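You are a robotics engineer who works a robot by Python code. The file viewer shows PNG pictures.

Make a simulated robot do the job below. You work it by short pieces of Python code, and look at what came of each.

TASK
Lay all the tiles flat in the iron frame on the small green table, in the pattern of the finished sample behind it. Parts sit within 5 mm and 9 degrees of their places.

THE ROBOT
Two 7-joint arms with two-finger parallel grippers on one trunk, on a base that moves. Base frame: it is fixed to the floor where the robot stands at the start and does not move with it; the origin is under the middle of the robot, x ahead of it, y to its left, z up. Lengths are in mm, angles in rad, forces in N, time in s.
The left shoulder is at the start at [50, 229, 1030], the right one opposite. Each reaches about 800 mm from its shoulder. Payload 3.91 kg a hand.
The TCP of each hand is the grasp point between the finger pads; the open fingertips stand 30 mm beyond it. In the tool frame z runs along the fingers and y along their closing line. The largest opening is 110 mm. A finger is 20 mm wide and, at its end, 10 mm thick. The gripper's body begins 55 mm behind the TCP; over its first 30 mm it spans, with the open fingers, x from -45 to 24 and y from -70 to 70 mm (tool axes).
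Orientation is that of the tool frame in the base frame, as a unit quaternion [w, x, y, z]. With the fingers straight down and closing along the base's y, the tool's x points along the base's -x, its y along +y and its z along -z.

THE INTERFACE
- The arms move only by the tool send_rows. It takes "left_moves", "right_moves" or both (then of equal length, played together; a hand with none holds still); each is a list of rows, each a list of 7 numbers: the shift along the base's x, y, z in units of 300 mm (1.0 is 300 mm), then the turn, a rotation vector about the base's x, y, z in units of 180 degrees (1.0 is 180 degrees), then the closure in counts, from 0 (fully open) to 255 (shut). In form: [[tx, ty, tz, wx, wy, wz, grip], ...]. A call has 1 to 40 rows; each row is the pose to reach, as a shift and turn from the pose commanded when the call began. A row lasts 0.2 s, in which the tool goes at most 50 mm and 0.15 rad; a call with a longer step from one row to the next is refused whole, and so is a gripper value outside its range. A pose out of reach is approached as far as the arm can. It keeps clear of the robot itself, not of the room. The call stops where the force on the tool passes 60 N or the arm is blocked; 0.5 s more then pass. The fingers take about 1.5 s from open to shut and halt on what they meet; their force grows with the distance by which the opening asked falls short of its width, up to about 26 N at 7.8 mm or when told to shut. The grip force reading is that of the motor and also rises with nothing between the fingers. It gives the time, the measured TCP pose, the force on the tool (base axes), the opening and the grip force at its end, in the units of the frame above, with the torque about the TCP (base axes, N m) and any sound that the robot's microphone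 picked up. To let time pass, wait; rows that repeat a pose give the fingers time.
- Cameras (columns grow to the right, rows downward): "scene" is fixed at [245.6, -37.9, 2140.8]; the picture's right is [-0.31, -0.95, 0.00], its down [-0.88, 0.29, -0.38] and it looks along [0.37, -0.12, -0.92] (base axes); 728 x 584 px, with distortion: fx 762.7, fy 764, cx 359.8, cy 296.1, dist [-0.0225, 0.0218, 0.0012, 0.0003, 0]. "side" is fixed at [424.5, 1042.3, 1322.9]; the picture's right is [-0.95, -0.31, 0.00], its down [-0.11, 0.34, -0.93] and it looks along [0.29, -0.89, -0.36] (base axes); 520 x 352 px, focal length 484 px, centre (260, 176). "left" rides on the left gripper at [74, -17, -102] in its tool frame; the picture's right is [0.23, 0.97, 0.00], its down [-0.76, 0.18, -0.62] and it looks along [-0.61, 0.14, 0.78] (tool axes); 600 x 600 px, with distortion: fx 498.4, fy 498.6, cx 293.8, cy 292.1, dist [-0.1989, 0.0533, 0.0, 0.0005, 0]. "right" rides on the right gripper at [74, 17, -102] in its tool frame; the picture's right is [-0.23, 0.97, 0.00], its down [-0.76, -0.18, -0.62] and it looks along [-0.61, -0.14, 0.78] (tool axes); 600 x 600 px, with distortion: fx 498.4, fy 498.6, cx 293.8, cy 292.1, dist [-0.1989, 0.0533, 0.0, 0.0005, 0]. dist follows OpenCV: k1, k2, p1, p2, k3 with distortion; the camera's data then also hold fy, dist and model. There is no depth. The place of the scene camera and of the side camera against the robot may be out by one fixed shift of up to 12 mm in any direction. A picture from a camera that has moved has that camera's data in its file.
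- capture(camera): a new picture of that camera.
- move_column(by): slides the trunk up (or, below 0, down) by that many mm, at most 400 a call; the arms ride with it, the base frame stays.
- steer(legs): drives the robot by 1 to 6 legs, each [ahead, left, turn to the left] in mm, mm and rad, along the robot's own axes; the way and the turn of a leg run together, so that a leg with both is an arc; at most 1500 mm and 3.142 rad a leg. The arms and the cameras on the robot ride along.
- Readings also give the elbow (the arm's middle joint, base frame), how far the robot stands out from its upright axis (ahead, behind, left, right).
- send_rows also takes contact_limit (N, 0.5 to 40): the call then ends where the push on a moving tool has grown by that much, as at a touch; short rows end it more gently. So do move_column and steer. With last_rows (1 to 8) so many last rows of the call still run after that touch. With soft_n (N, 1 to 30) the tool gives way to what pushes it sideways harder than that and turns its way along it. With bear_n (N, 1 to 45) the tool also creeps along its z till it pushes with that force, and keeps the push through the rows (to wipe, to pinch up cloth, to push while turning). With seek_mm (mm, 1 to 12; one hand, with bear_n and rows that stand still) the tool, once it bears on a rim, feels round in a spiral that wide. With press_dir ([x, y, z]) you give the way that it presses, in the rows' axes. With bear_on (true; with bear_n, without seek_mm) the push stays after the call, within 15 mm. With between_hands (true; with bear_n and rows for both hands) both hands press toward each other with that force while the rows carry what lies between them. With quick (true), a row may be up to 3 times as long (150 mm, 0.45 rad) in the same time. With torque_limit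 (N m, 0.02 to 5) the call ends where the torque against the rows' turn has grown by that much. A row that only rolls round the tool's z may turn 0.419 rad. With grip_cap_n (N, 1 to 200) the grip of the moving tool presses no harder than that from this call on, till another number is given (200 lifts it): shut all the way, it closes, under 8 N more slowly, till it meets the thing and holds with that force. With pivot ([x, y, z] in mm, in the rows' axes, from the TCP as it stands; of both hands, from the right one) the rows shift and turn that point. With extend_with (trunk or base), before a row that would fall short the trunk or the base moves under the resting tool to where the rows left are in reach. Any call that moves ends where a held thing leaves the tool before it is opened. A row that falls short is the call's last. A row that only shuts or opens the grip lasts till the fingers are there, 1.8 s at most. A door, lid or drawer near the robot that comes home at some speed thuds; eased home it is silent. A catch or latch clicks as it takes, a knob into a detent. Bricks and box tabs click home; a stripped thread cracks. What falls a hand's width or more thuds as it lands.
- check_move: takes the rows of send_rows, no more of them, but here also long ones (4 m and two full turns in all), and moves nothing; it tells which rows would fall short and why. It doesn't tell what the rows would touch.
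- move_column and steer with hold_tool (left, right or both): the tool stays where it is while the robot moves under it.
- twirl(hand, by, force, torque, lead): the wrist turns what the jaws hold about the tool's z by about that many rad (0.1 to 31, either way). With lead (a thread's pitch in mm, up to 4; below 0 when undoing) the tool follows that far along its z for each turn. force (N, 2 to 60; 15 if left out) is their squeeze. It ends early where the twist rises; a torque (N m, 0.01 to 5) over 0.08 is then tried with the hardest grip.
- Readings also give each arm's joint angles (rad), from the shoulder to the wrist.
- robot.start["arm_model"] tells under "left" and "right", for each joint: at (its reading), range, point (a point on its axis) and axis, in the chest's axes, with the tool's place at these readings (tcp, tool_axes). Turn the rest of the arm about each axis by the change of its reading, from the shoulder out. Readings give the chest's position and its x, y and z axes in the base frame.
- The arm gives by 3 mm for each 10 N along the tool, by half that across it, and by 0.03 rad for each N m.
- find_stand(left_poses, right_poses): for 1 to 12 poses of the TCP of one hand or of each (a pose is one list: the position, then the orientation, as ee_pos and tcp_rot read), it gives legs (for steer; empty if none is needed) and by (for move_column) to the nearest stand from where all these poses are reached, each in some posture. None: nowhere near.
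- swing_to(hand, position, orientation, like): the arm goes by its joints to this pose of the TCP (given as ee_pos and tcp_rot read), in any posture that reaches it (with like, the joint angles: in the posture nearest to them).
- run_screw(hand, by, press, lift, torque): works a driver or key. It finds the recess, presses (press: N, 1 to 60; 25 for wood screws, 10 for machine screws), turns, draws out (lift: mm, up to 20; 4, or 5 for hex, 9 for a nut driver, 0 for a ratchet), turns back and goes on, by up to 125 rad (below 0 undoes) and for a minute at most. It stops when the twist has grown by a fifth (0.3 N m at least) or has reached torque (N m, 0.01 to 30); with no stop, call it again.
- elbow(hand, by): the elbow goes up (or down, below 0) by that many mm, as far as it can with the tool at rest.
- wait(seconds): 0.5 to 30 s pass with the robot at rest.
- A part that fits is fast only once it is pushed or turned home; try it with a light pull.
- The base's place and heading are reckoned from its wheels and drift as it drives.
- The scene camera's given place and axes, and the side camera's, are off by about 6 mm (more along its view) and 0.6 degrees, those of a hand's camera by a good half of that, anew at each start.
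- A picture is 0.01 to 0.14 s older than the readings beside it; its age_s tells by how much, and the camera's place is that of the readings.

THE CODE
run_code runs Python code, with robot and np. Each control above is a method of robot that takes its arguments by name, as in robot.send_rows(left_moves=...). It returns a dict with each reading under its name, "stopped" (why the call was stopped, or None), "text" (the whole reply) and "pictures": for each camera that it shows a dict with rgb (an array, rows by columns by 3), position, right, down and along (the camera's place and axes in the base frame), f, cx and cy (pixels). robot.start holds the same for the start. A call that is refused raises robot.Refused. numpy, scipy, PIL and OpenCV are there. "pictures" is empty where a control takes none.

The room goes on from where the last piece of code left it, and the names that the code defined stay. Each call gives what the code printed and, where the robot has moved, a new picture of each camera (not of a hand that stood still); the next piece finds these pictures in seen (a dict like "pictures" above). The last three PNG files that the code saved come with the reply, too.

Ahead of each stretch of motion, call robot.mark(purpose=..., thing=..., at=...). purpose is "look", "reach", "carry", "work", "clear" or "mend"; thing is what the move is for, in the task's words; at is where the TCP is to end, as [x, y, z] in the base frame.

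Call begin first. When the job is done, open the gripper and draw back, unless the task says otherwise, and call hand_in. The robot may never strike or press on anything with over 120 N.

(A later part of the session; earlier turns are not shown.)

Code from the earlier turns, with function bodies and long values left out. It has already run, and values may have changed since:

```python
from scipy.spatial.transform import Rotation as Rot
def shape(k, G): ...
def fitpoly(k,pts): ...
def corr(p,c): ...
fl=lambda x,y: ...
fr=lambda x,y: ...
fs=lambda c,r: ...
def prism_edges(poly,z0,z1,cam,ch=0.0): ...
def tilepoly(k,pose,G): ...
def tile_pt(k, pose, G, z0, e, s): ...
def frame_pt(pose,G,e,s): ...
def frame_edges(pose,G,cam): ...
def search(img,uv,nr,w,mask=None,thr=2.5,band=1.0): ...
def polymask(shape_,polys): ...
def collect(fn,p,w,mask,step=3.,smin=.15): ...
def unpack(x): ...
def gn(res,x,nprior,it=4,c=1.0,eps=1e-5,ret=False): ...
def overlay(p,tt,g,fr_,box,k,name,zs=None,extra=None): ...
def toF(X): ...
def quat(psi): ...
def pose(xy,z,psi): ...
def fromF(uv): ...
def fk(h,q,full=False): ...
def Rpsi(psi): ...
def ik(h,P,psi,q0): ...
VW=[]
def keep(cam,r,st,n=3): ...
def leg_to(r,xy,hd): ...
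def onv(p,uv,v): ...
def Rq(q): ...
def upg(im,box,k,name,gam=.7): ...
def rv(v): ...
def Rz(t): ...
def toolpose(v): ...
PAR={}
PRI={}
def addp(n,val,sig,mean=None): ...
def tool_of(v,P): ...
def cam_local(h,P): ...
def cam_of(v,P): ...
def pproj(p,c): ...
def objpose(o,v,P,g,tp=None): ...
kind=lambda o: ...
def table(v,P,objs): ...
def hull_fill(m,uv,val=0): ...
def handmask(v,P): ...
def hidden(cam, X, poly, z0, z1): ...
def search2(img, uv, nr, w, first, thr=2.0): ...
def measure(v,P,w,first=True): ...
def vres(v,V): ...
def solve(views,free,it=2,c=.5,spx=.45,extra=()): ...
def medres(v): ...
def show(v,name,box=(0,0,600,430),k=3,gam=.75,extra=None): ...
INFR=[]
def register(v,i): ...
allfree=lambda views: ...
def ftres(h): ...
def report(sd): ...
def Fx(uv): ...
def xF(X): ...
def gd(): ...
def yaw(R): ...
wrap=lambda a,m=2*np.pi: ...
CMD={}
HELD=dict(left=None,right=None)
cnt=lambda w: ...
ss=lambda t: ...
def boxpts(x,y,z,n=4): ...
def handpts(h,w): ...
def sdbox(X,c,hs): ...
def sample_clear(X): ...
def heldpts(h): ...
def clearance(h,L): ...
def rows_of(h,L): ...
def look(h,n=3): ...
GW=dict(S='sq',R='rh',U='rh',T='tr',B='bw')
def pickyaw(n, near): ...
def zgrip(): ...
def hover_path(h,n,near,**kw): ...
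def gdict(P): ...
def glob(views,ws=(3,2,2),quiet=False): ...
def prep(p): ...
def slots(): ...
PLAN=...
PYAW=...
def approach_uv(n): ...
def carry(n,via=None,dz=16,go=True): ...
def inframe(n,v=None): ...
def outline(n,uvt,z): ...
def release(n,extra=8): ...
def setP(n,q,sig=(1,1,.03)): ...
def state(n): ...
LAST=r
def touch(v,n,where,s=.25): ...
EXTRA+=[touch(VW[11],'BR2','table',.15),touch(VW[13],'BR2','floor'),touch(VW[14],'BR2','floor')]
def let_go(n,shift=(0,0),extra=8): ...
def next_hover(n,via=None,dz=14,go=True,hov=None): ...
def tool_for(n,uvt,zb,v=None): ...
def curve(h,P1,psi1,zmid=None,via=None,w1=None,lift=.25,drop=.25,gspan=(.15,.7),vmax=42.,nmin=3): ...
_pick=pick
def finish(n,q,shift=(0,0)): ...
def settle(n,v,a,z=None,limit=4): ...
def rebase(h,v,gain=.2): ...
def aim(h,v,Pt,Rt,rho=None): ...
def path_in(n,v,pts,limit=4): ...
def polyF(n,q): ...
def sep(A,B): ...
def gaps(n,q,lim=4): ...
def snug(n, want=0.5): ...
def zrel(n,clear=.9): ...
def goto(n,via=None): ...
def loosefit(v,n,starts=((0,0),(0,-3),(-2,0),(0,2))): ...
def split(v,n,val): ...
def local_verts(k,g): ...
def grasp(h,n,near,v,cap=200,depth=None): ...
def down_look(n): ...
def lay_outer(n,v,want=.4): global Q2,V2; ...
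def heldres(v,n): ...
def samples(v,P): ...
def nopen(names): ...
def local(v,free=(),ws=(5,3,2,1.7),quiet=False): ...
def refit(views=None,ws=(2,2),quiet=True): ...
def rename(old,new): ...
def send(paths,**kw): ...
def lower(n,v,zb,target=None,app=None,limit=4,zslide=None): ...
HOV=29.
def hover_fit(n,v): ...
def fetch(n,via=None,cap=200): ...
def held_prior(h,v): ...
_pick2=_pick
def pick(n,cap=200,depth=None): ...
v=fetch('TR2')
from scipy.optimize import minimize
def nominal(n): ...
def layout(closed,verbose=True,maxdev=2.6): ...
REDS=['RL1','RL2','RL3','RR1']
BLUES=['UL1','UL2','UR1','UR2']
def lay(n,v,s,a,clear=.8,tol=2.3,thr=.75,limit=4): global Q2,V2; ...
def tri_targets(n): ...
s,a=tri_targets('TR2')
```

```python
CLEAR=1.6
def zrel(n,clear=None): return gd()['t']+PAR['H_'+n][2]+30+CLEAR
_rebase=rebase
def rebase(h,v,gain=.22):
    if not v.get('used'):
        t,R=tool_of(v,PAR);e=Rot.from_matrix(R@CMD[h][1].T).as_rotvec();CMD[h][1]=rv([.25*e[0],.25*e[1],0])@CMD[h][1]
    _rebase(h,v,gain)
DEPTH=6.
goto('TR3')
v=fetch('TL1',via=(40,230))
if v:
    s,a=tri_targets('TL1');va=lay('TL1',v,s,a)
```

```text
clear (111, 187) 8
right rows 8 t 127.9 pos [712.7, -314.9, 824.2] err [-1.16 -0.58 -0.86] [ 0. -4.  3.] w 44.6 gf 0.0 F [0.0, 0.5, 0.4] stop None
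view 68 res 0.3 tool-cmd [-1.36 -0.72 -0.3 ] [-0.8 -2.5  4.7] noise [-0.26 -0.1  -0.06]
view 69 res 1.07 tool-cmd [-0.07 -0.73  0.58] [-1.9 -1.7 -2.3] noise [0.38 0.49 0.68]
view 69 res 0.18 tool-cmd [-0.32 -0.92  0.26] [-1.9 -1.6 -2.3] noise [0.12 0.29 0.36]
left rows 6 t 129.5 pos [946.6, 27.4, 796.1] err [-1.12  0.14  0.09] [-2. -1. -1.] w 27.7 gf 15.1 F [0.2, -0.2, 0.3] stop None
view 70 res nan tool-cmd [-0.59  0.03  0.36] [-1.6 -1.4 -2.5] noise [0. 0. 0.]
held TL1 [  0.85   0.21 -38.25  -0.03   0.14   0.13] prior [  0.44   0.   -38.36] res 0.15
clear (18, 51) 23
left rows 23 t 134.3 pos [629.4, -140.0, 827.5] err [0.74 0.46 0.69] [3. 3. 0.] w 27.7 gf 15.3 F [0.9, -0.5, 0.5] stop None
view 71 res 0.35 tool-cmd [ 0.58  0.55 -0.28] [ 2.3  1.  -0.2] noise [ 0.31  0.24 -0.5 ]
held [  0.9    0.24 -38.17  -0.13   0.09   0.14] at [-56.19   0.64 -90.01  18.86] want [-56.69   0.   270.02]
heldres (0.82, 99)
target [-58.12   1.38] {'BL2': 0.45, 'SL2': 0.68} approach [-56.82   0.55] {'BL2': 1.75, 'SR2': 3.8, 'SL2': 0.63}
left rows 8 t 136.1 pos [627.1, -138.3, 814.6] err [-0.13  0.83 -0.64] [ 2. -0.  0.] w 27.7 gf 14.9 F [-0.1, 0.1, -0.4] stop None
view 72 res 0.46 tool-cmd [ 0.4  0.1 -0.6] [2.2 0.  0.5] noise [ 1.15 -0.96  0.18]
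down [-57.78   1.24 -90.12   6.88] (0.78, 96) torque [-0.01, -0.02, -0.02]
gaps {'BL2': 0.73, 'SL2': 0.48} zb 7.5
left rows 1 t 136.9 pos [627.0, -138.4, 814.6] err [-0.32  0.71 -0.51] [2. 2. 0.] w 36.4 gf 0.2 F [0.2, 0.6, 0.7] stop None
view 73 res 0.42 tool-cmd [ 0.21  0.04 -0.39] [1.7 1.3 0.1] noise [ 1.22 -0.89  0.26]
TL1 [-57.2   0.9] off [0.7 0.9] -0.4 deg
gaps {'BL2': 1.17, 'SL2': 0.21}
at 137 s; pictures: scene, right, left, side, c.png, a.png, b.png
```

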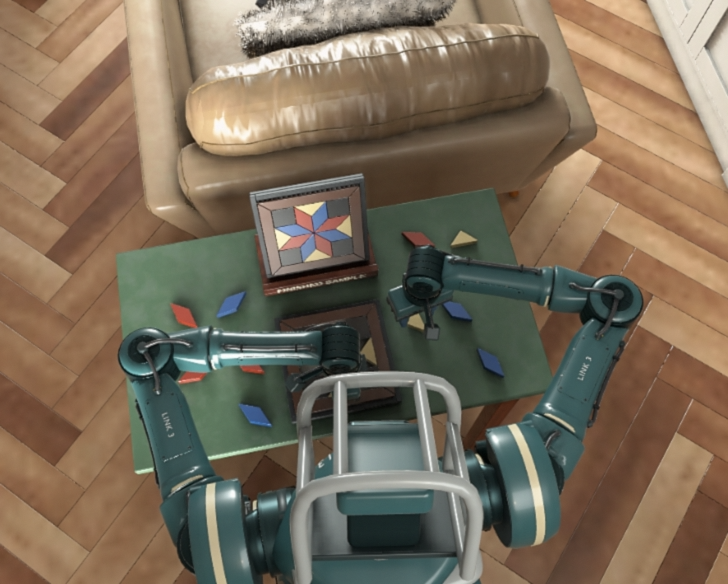

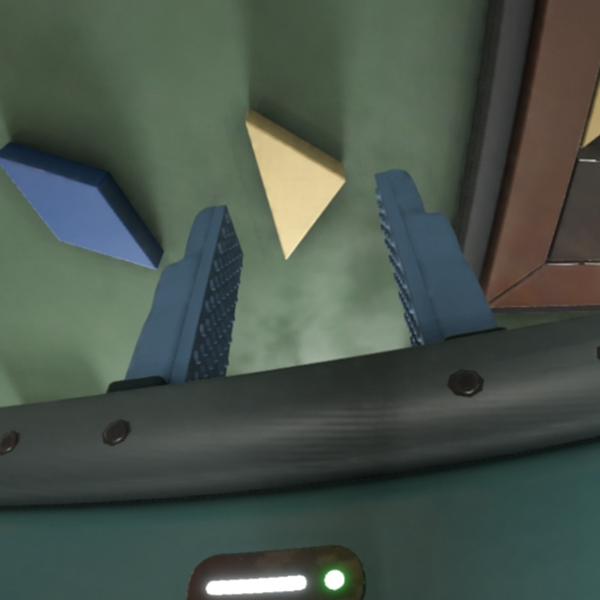

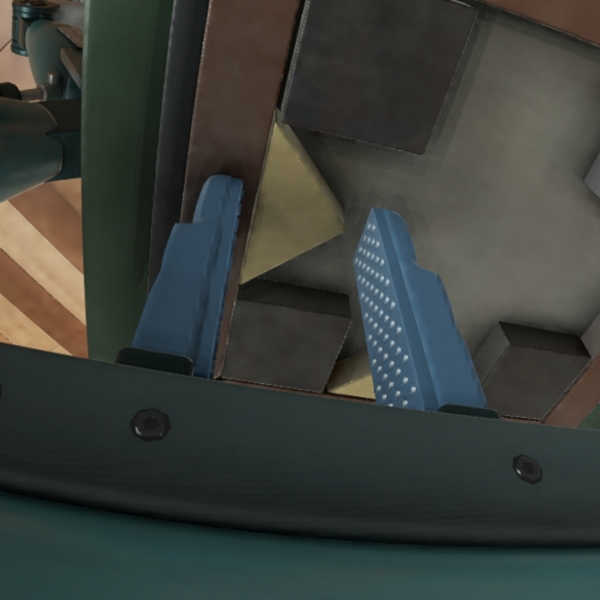

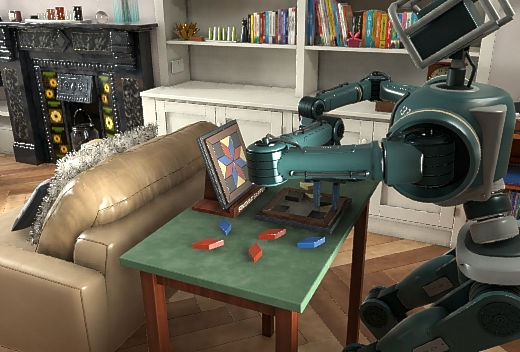

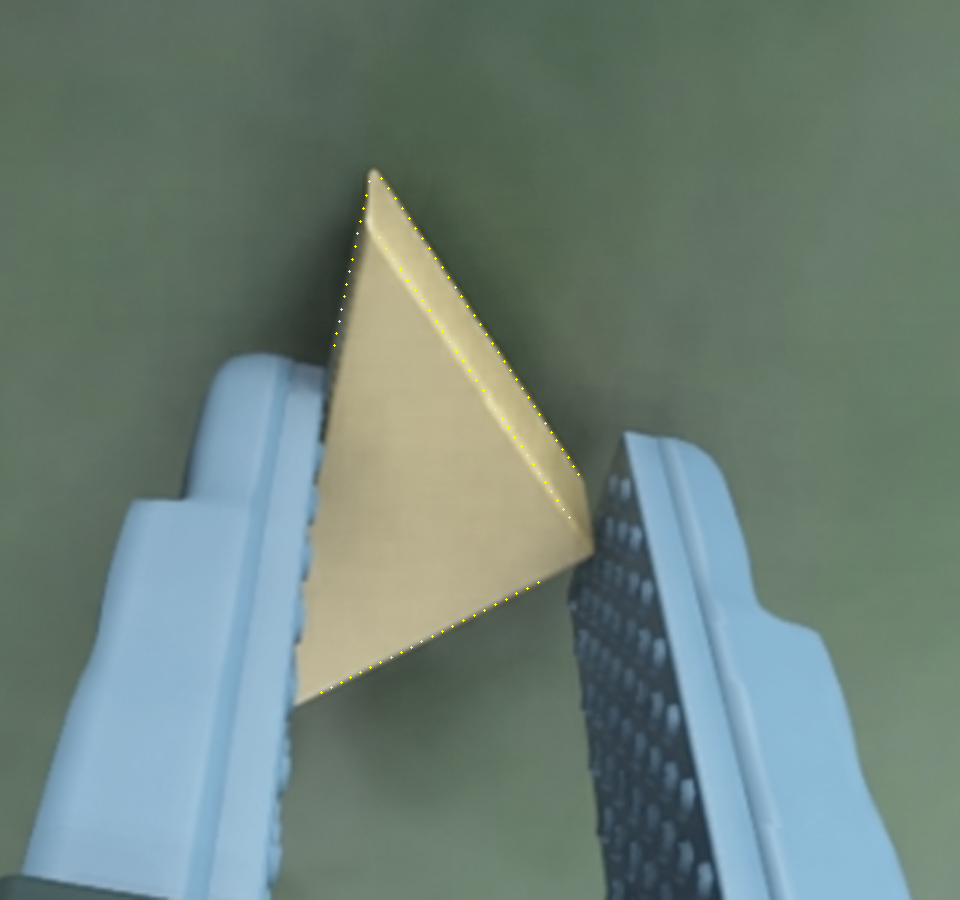

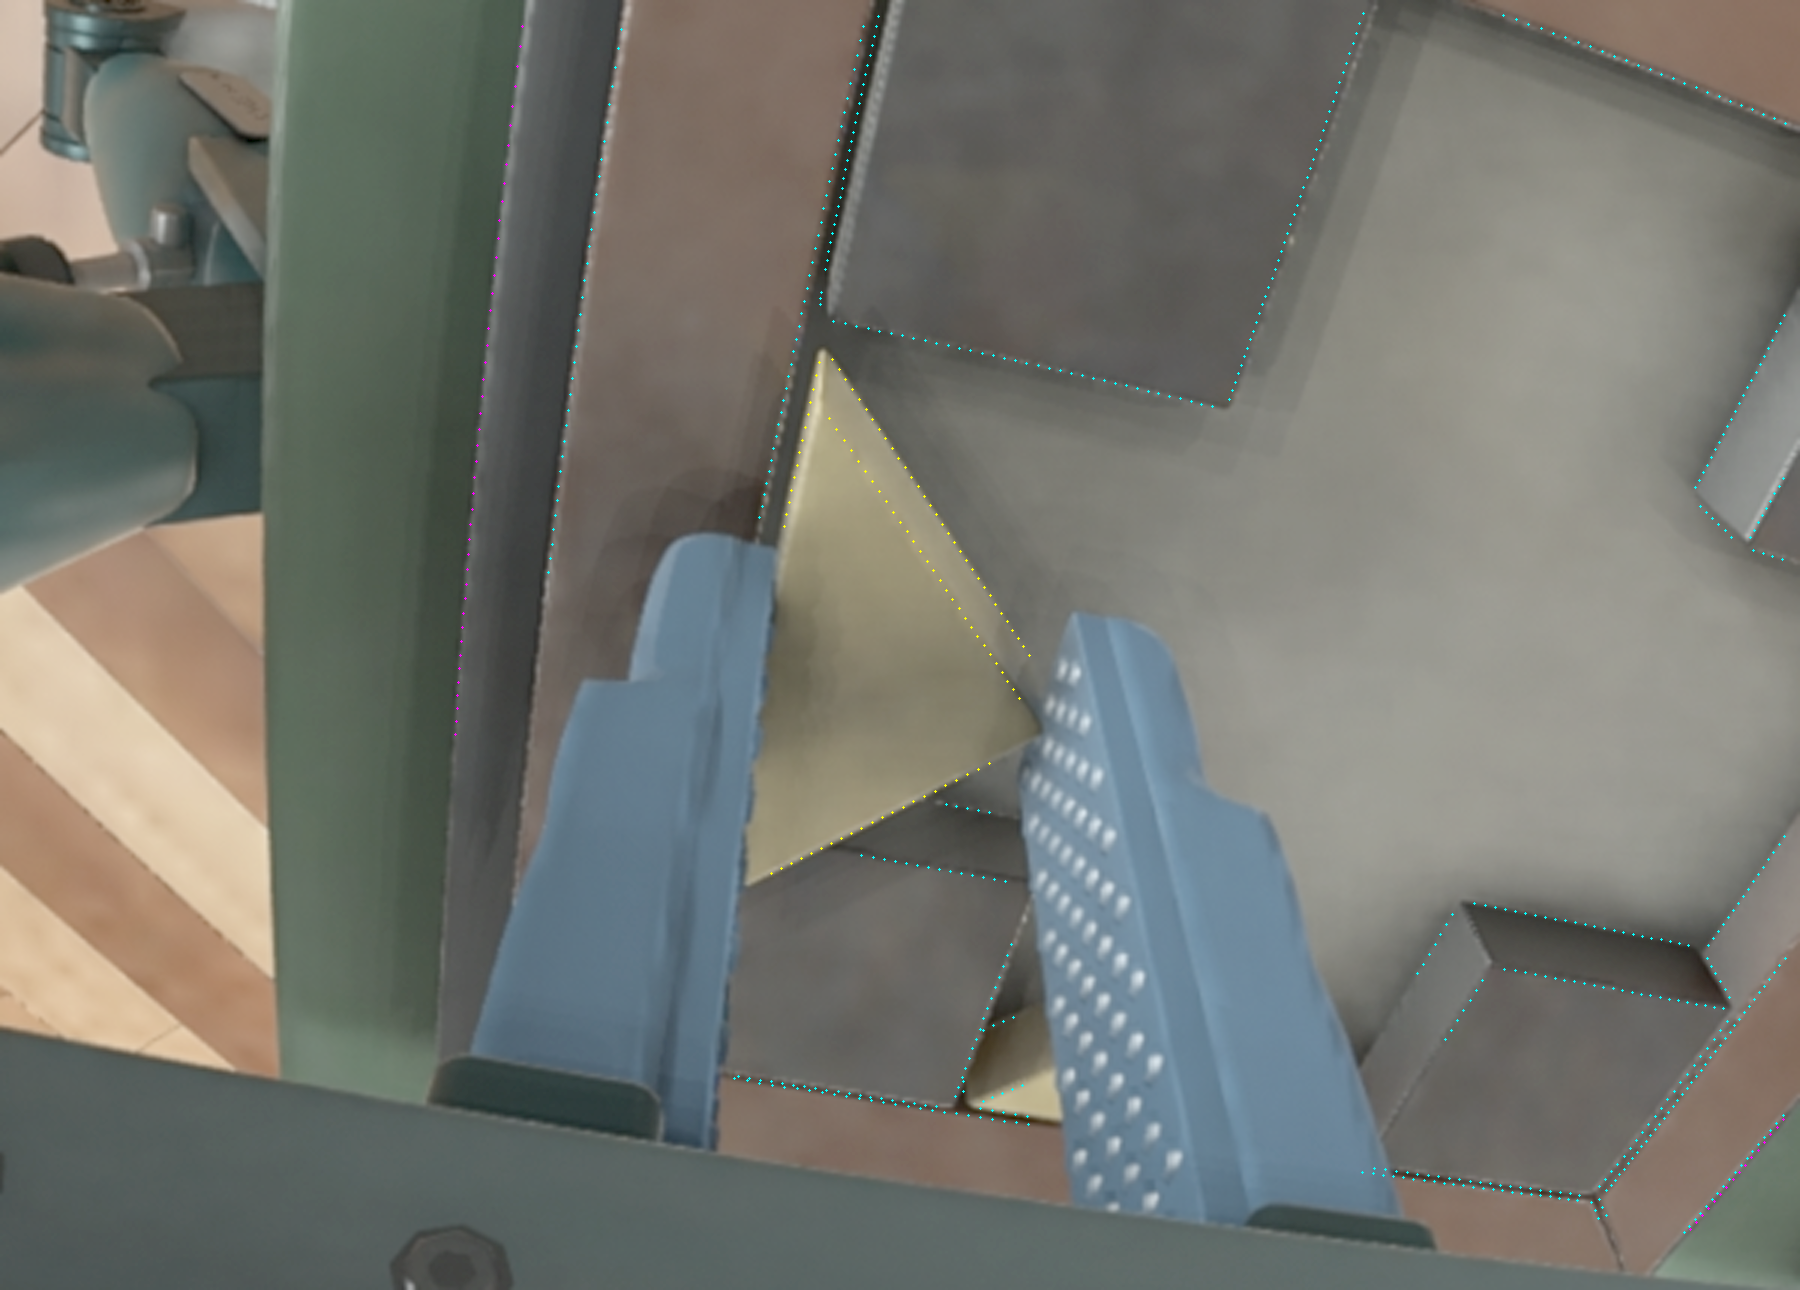

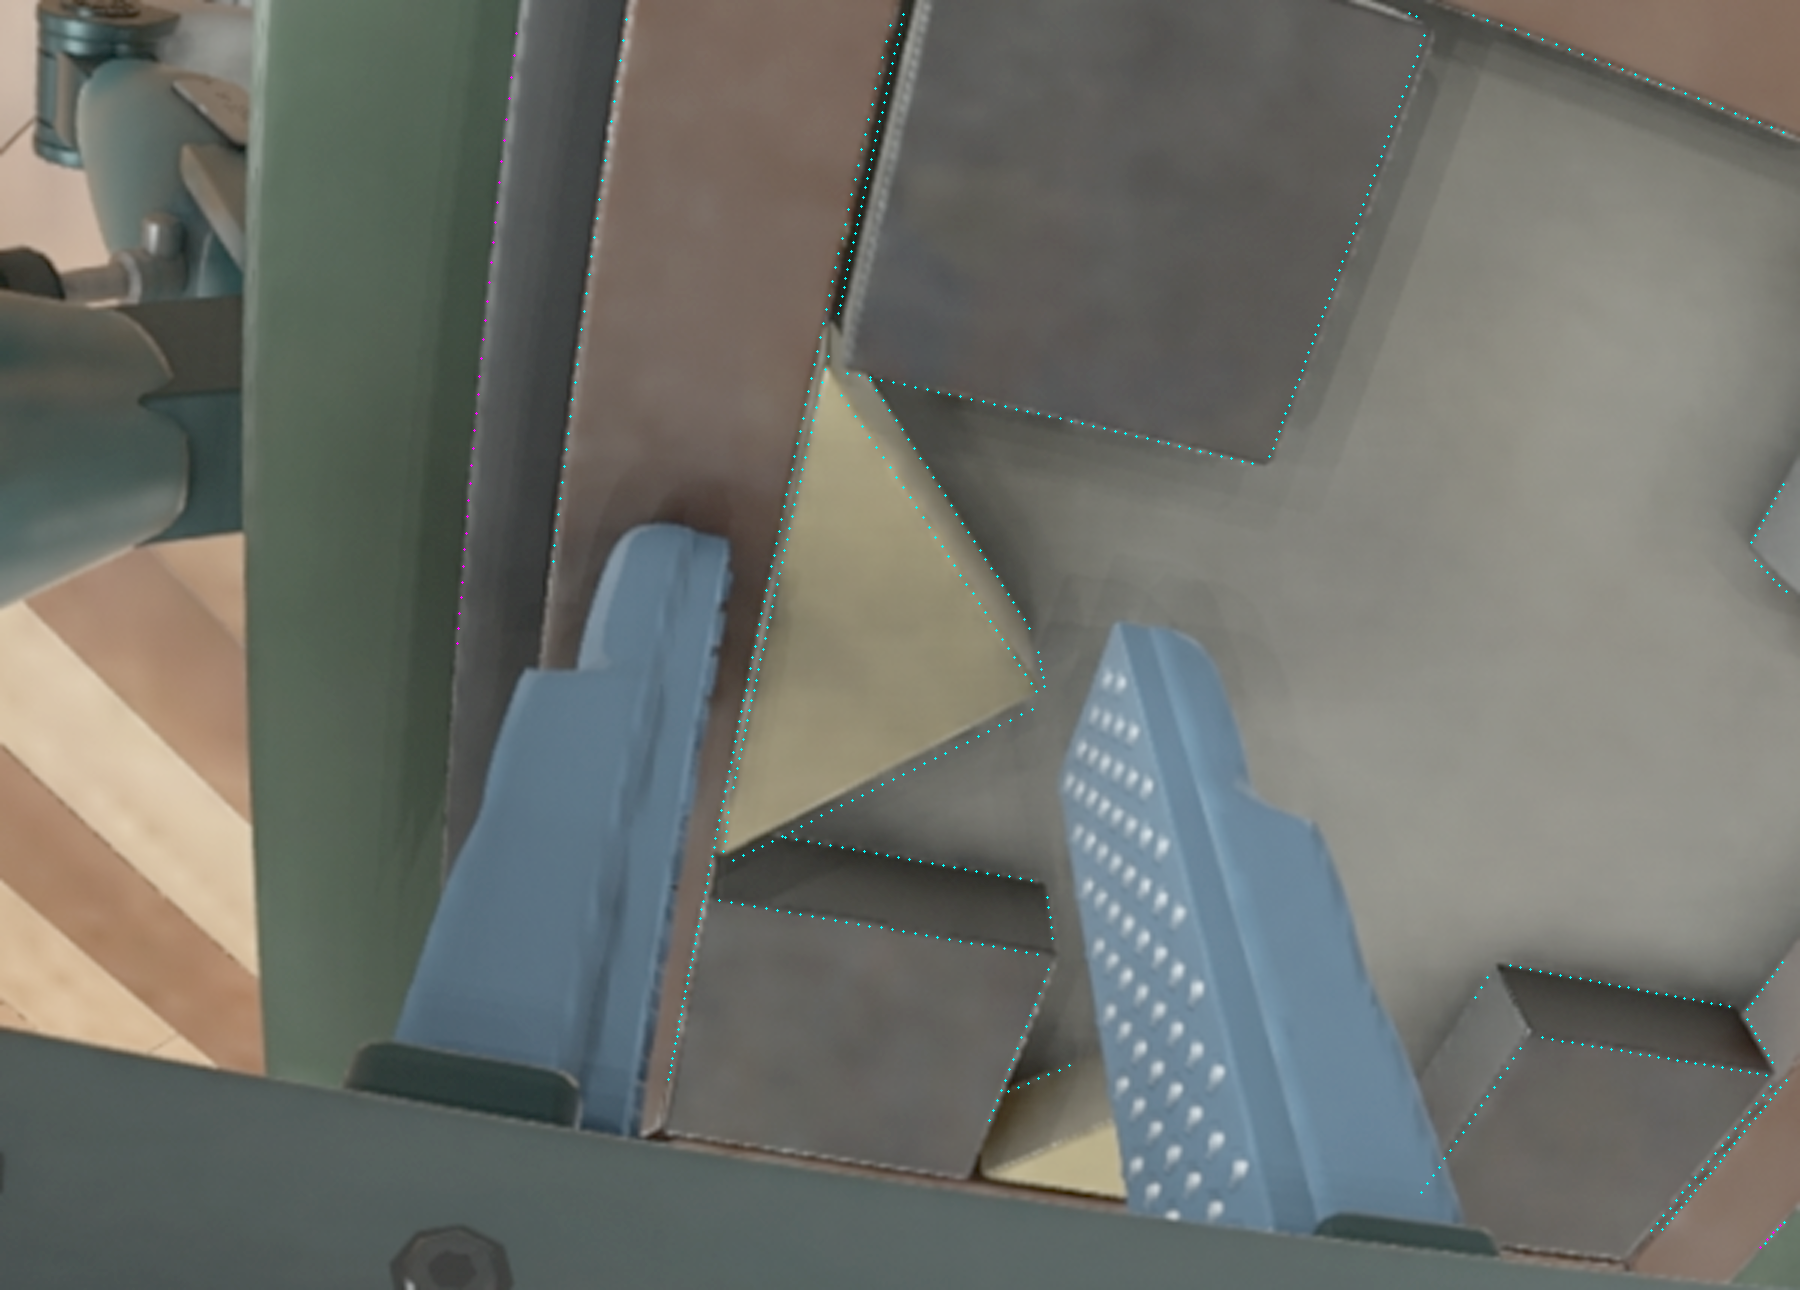

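```python
va=VW[73];print(va['id'],va.get('cam'),va['objs'])
setP('TL1',np.array([-58,2,-np.pi/2]));local(va,['P_TL1'],ws=(6,4,3,2));print(state('TL1'),gaps('TL1',inframe('TL1')))
show(va,'a.png',gam=.6)
```

```text
73 left ['F', 'T_RL1', 'T_UL1', 'T_RL2', 'T_RL3', 'T_UL2', 'T_RR1', 'T_TR1', 'T_TR3', 'T_UR1', 'T_UR2', 'P_BR2', 'P_BL1', 'P_BR1', 'P_BL2', 'P_SR1', 'P_SL1', 'P_SR2', 'P_SL2', 'P_TR2', 'P_TL1']
view 73 res 0.42 tool-cmd [ 0.22  0.07 -0.37] [1.6 1.3 0.1] noise [ 1.22 -0.87  0.29]
TL1 [-58.1   1.8] off [-0.3  1.8] -0.5 deg {'BL2': 0.19, 'SL2': 0.15}
at 137 s; pictures: a.png
```

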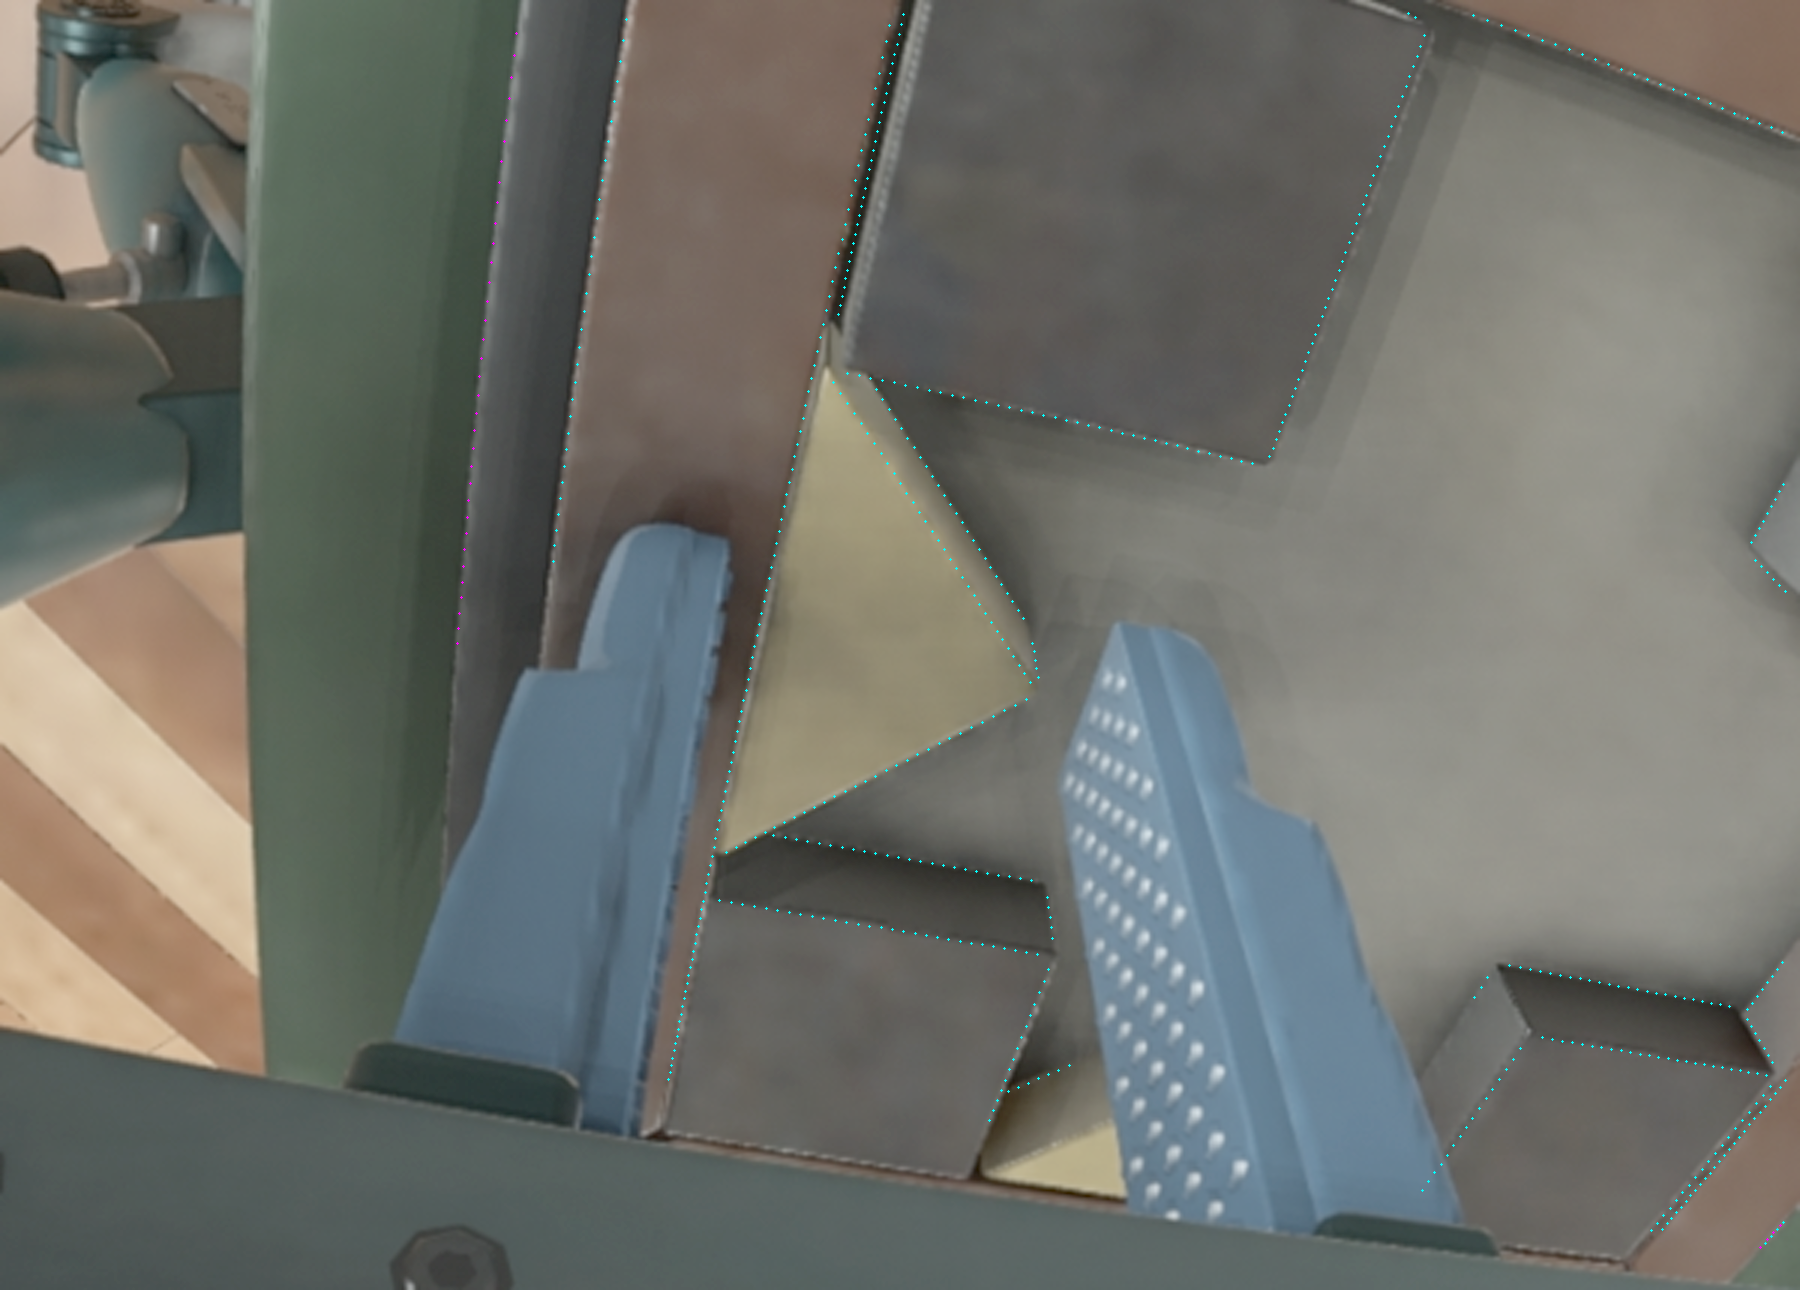

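```python
from scipy.spatial import cKDTree
g=gd()
def hp(h,P,psi,w): return handpts(h,w)@Rz(psi).T+P
for n in ['UL1','UL2','RL1','RL2']:
    O=hp('left',np.r_[PAR['T_'+n][:2],zgrip()+HOV],pickyaw(n,PLAN[n][2]),45);kd=cKDTree(O);out=[]
    for m in ['TR3','TR1']:
        s=nominal(m);out.append([round(kd.query(hp('right',np.r_[Fx(s[:2]),z],PAR['F'][2]+np.radians(PYAW[m]),37))[0].min()) for z in (815,835,850)])
    print(n,xF(PAR['T_'+n][:2]).round(),np.degrees(pickyaw(n,PLAN[n][2])-PAR['F'][2]).round(),PYAW[n],out,'sample',sample_clear(O))
for n in PLAN:
    if n not in INFR: print(n,PLAN[n],np.degrees(pickyaw(n,PLAN[n][2])-PAR['F'][2]).round(),PYAW[n],'tile',np.degrees(PAR['T_'+n][2]-PAR['F'][2]).round(1),'slot',np.degrees(slots()[PLAN[n][1]][2]).round(1))
```

```text
UL1 [154. 181.] -35.0 0 [[56, 56, 55], [49, 49, 48]] sample 38.614329243101
UL2 [-75. 169.] 24.0 45 [[66, 66, 66], [9, 10, 9]] sample 188.7982041788985
RL1 [147. 276.] 15.0 0 [[156, 156, 155], [88, 88, 88]] sample 108.20007542659877
RL2 [ 29. 265.] -47.0 -45 [[139, 139, 139], [56, 56, 55]] sample 179.67010060310605
TR3 ('right', 'Tfar', 0) 11.0 90 tile 11.2 slot 90.0
TR1 ('right', 'Tleft', 90) 90.0 0 tile -89.8 slot 180.0
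RL1 ('left', 'D0', 10) 15.0 0 tile 14.7 slot 0.0
RR1 ('right', 'D6', 30) 31.0 90 tile 31.0 slot 270.0
UL2 ('left', 'D1', 20) 24.0 45 tile 23.8 slot 45.0
UR1 ('right', 'D5', 20) 22.0 45 tile 22.3 slot 225.0
RL2 ('left', 'D2', -45) -47.0 -45 tile -91.5 slot 90.0
UR2 ('right', 'D7', 50) 51.0 0 tile 6.3 slot 315.0
UL1 ('left', 'D3', -35) -35.0 0 tile 99.9 slot 135.0
RL3 ('left', 'D4', 20) 27.0 0 tile -153.5 slot 180.0
at 137 s; pictures: none, as the robot has not moved
```

```python
rebase('left',va)
vl=goto('UL1')
if vl is not None:
    v=fetch('TR3')
    if v is not None:
        s,a=tri_targets('TR3');print(s,a,gaps('TR3',s),gaps('TR3',a))
```

```text
clear (39, 52) 15
left rows 15 t 140.2 pos [857.9, 15.6, 826.1] err [0.02 0.18 1.04] [ 1. -3. -0.] w 45.8 gf 0.1 F [0.3, 0.3, -0.5] stop None
view 74 res 0.46 tool-cmd [ 0.11 -0.44  0.22] [ 0.8 -1.7  1.5] noise [0.   0.37 0.22]
view 75 res 0.33 tool-cmd [-0.99 -0.48 -0.49] [-0.9 -1.6  2.9] noise [-0.15 -0.1  -0.23]
view 75 res 0.27 tool-cmd [-1.16 -0.35 -0.4 ] [-1.3 -2.2  3.6] noise [-0.32  0.03 -0.14]
right rows 6 t 142.0 pos [714.4, -313.9, 795.8] err [ 0.3   0.15 -0.38] [-2. -1.  2.] w 27.6 gf 15.7 F [-0.5, 0.6, 0.2] stop None
view 76 res 0.31 tool-cmd [ 0.04 -0.82 -0.77] [-2.5 -0.3  1.4] noise [-0.13 -0.89  0.09]
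held TR3 [ -0.26   0.11 -37.49  -0.01   0.11  -0.06] prior [ -0.39   0.   -37.4 ] res 0.26
clear (76, 55) 22
right rows 22 t 146.7 pos [742.0, -153.6, 825.6] err [ 0.41  0.06 -0.45] [ 5. -3. -6.] w 27.6 gf 14.7 F [0.2, 0.3, 0.1] stop None
view 77 res 0.37 tool-cmd [ 0.77 -1.39  0.4 ] [ 5.  -4.  -4.6] noise [ 0.48 -1.24 -0.19]
held [ -0.23   0.07 -37.43   0.02   0.    -0.1 ] at [57.78 -1.06 89.71 19.52] want [56.69  0.   90.01]
heldres (0.75, 110)
[58.26 -1.03  1.57] [56.96 -0.41  1.57] {'BR1': 0.45, 'SR1': 1.6, 'SL1': 3.53} {'BR1': 1.75, 'SR1': 2.15, 'SL1': 2.91}
at 147 s; pictures: scene, right, left, side, c.png, a.png
```

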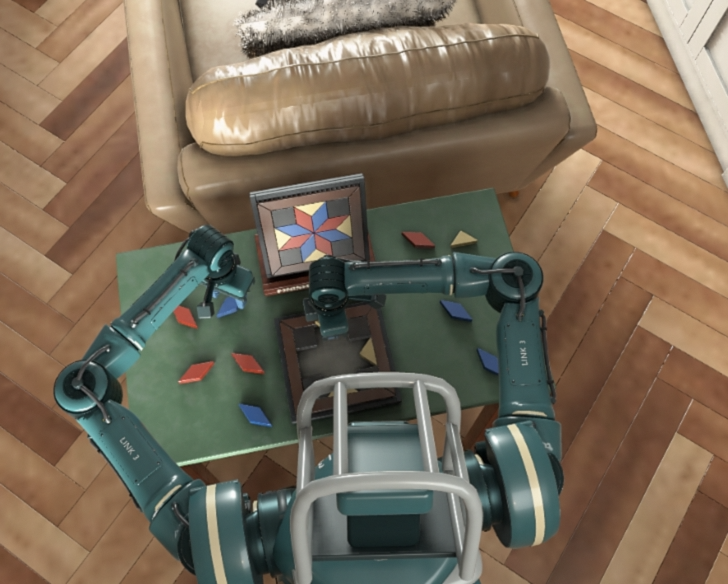

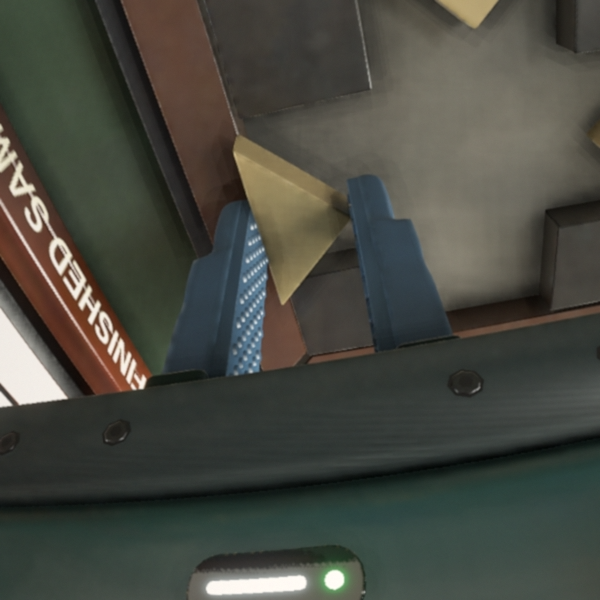

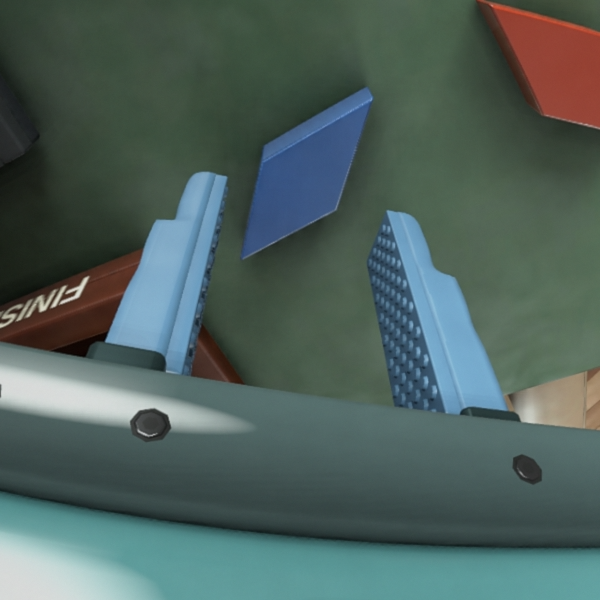

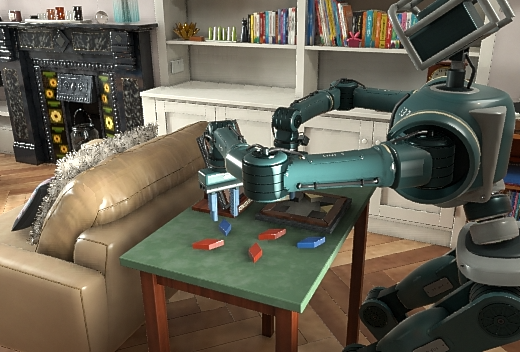

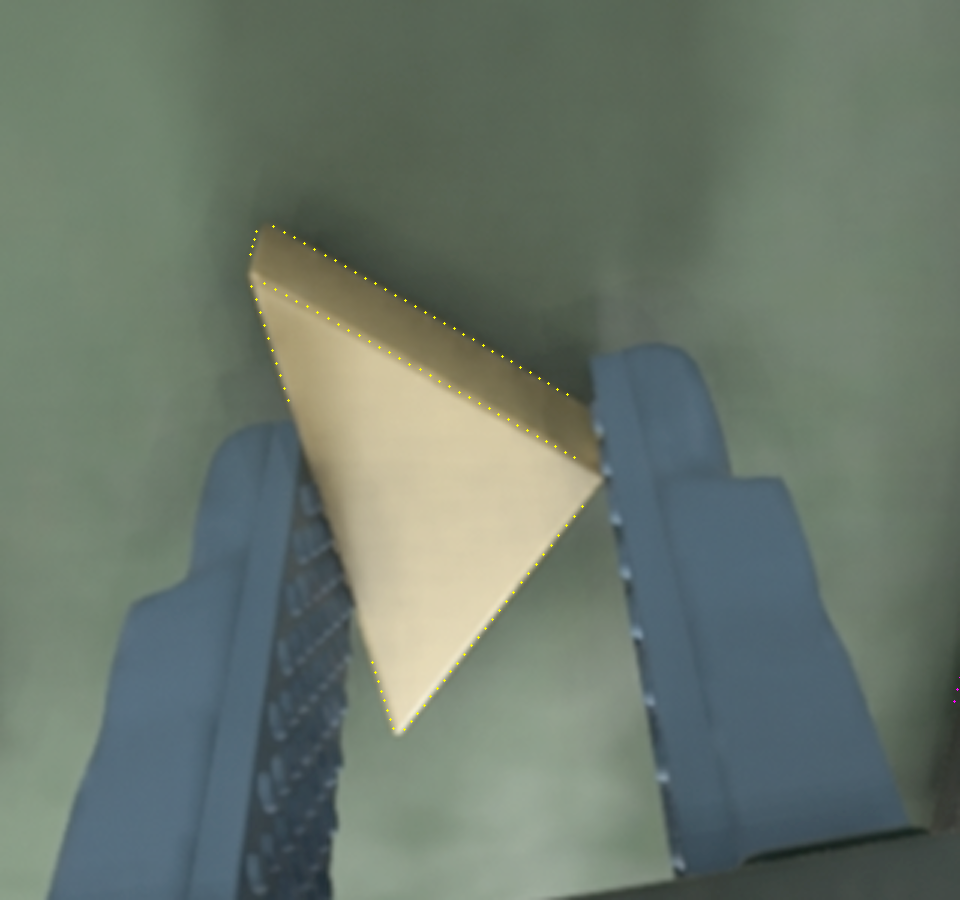

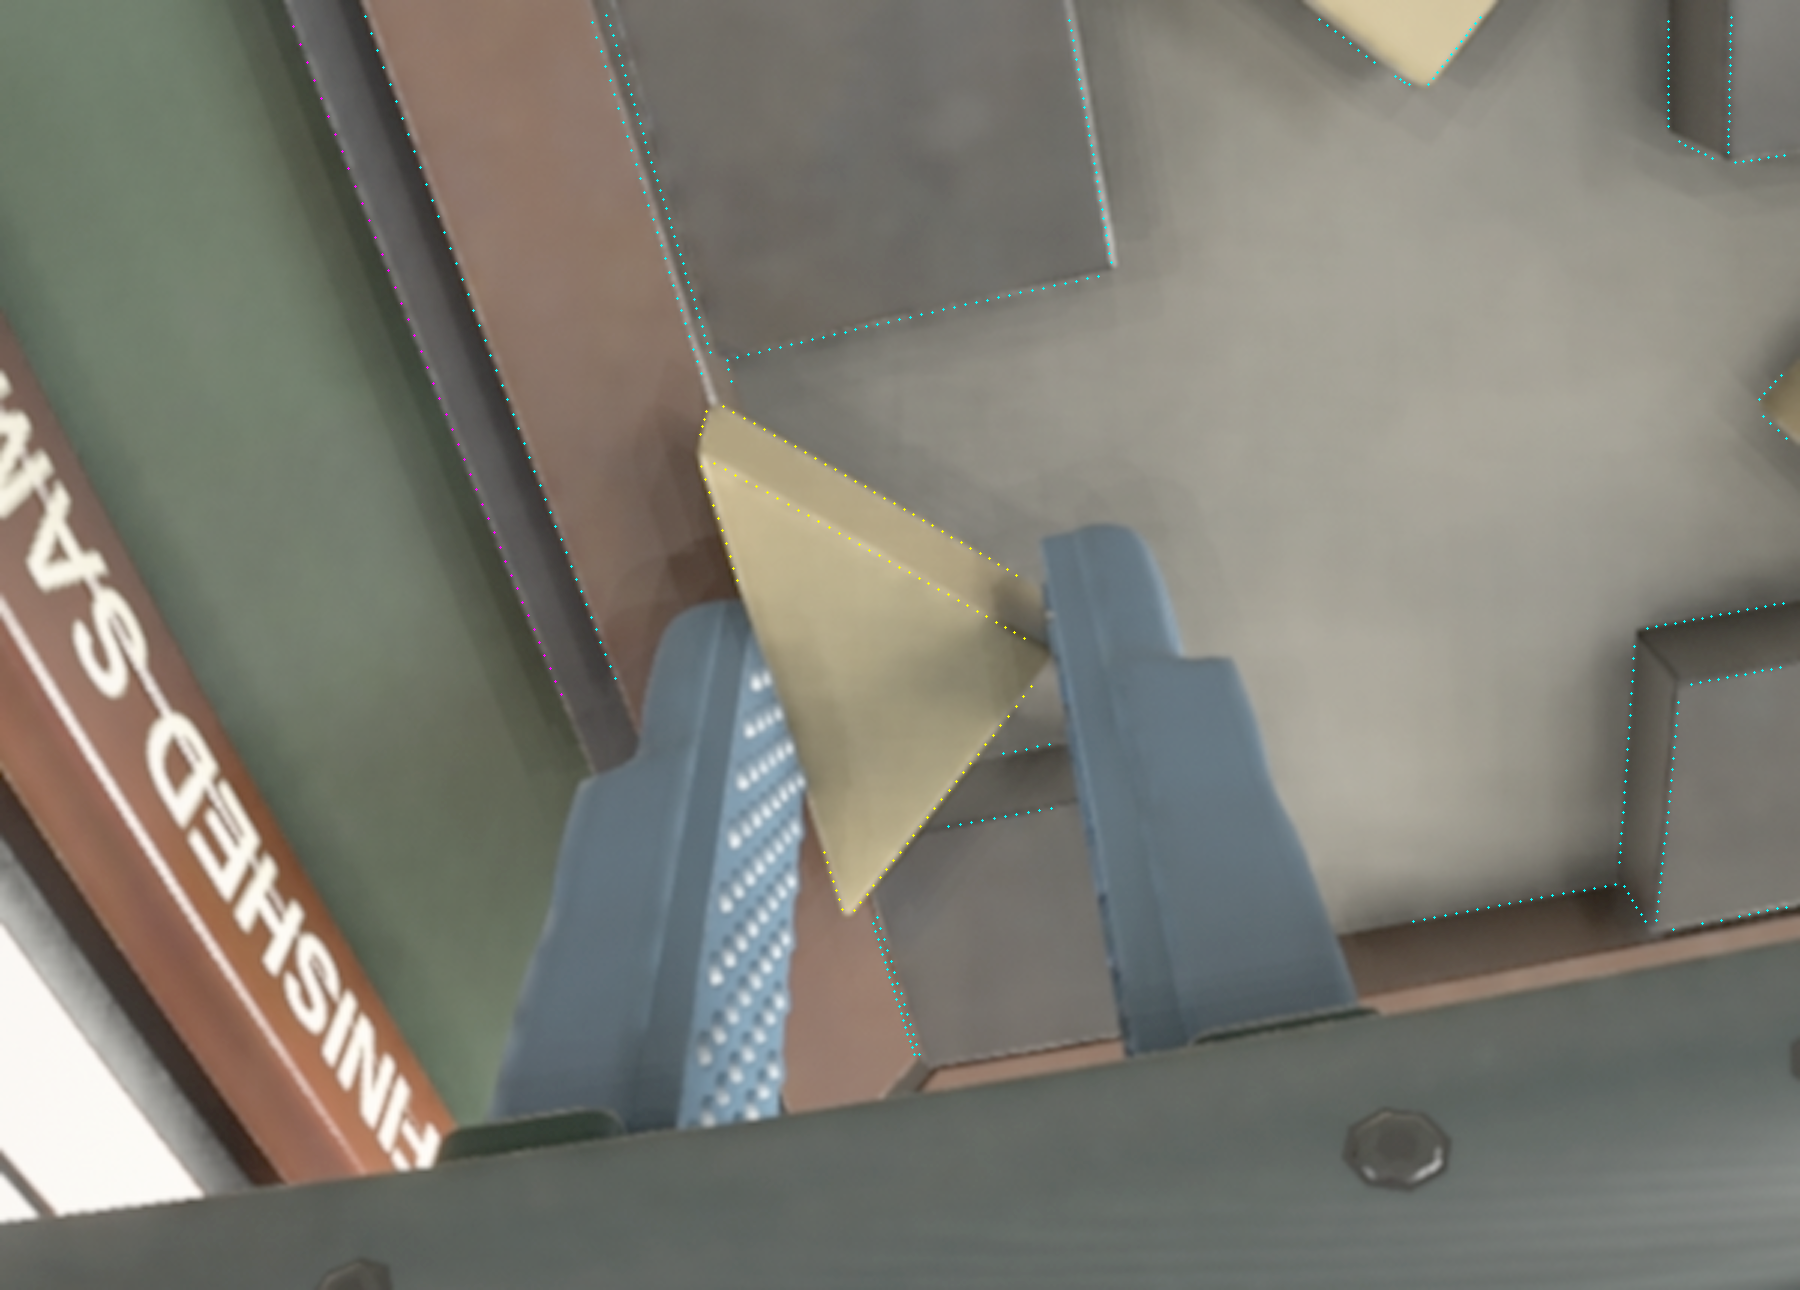

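```python
va=lay('TR3',v,s,a)
```

```text
target [58.26 -1.03] {'BR1': 0.45, 'SR1': 1.6, 'SL1': 3.53} approach [56.96 -0.41] {'BR1': 1.75, 'SR1': 2.15, 'SL1': 2.91}
right rows 8 t 148.5 pos [742.7, -154.7, 814.3] err [ 0.1  -0.06 -0.73] [-0. -3. -2.] w 27.6 gf 15.3 F [-0.3, 0.3, 0.7] stop None
view 78 res 0.5 tool-cmd [ 0.12 -0.68  0.15] [ 0.8 -0.8 -0.9] noise [ 0.19 -0.61  0.57]
down [58.11 -1.44 90.06  8.26] (0.71, 110) torque [0.02, 0.0, 0.0]
gaps {'BR1': 0.57, 'SR1': 1.24, 'SL1': 3.92} zb 8.2
right rows 1 t 149.7 pos [743.0, -155.0, 814.2] err [ 0.37 -0.21 -0.86] [-0. -3. -2.] w 36.4 gf 0.0 F [-1.5, -0.5, 3.6] stop None
view 79 res 0.47 tool-cmd [ 0.33 -0.96  0.12] [-0.3 -1.5 -1.2] noise [ 0.16 -0.74  0.64]
TR3 [56.8 -1.8] off [-1.1 -1.8] 0.0 deg
gaps {'BR1': 1.88, 'SR1': 0.77}
at 150 s; pictures: scene, right, side, b.png
```

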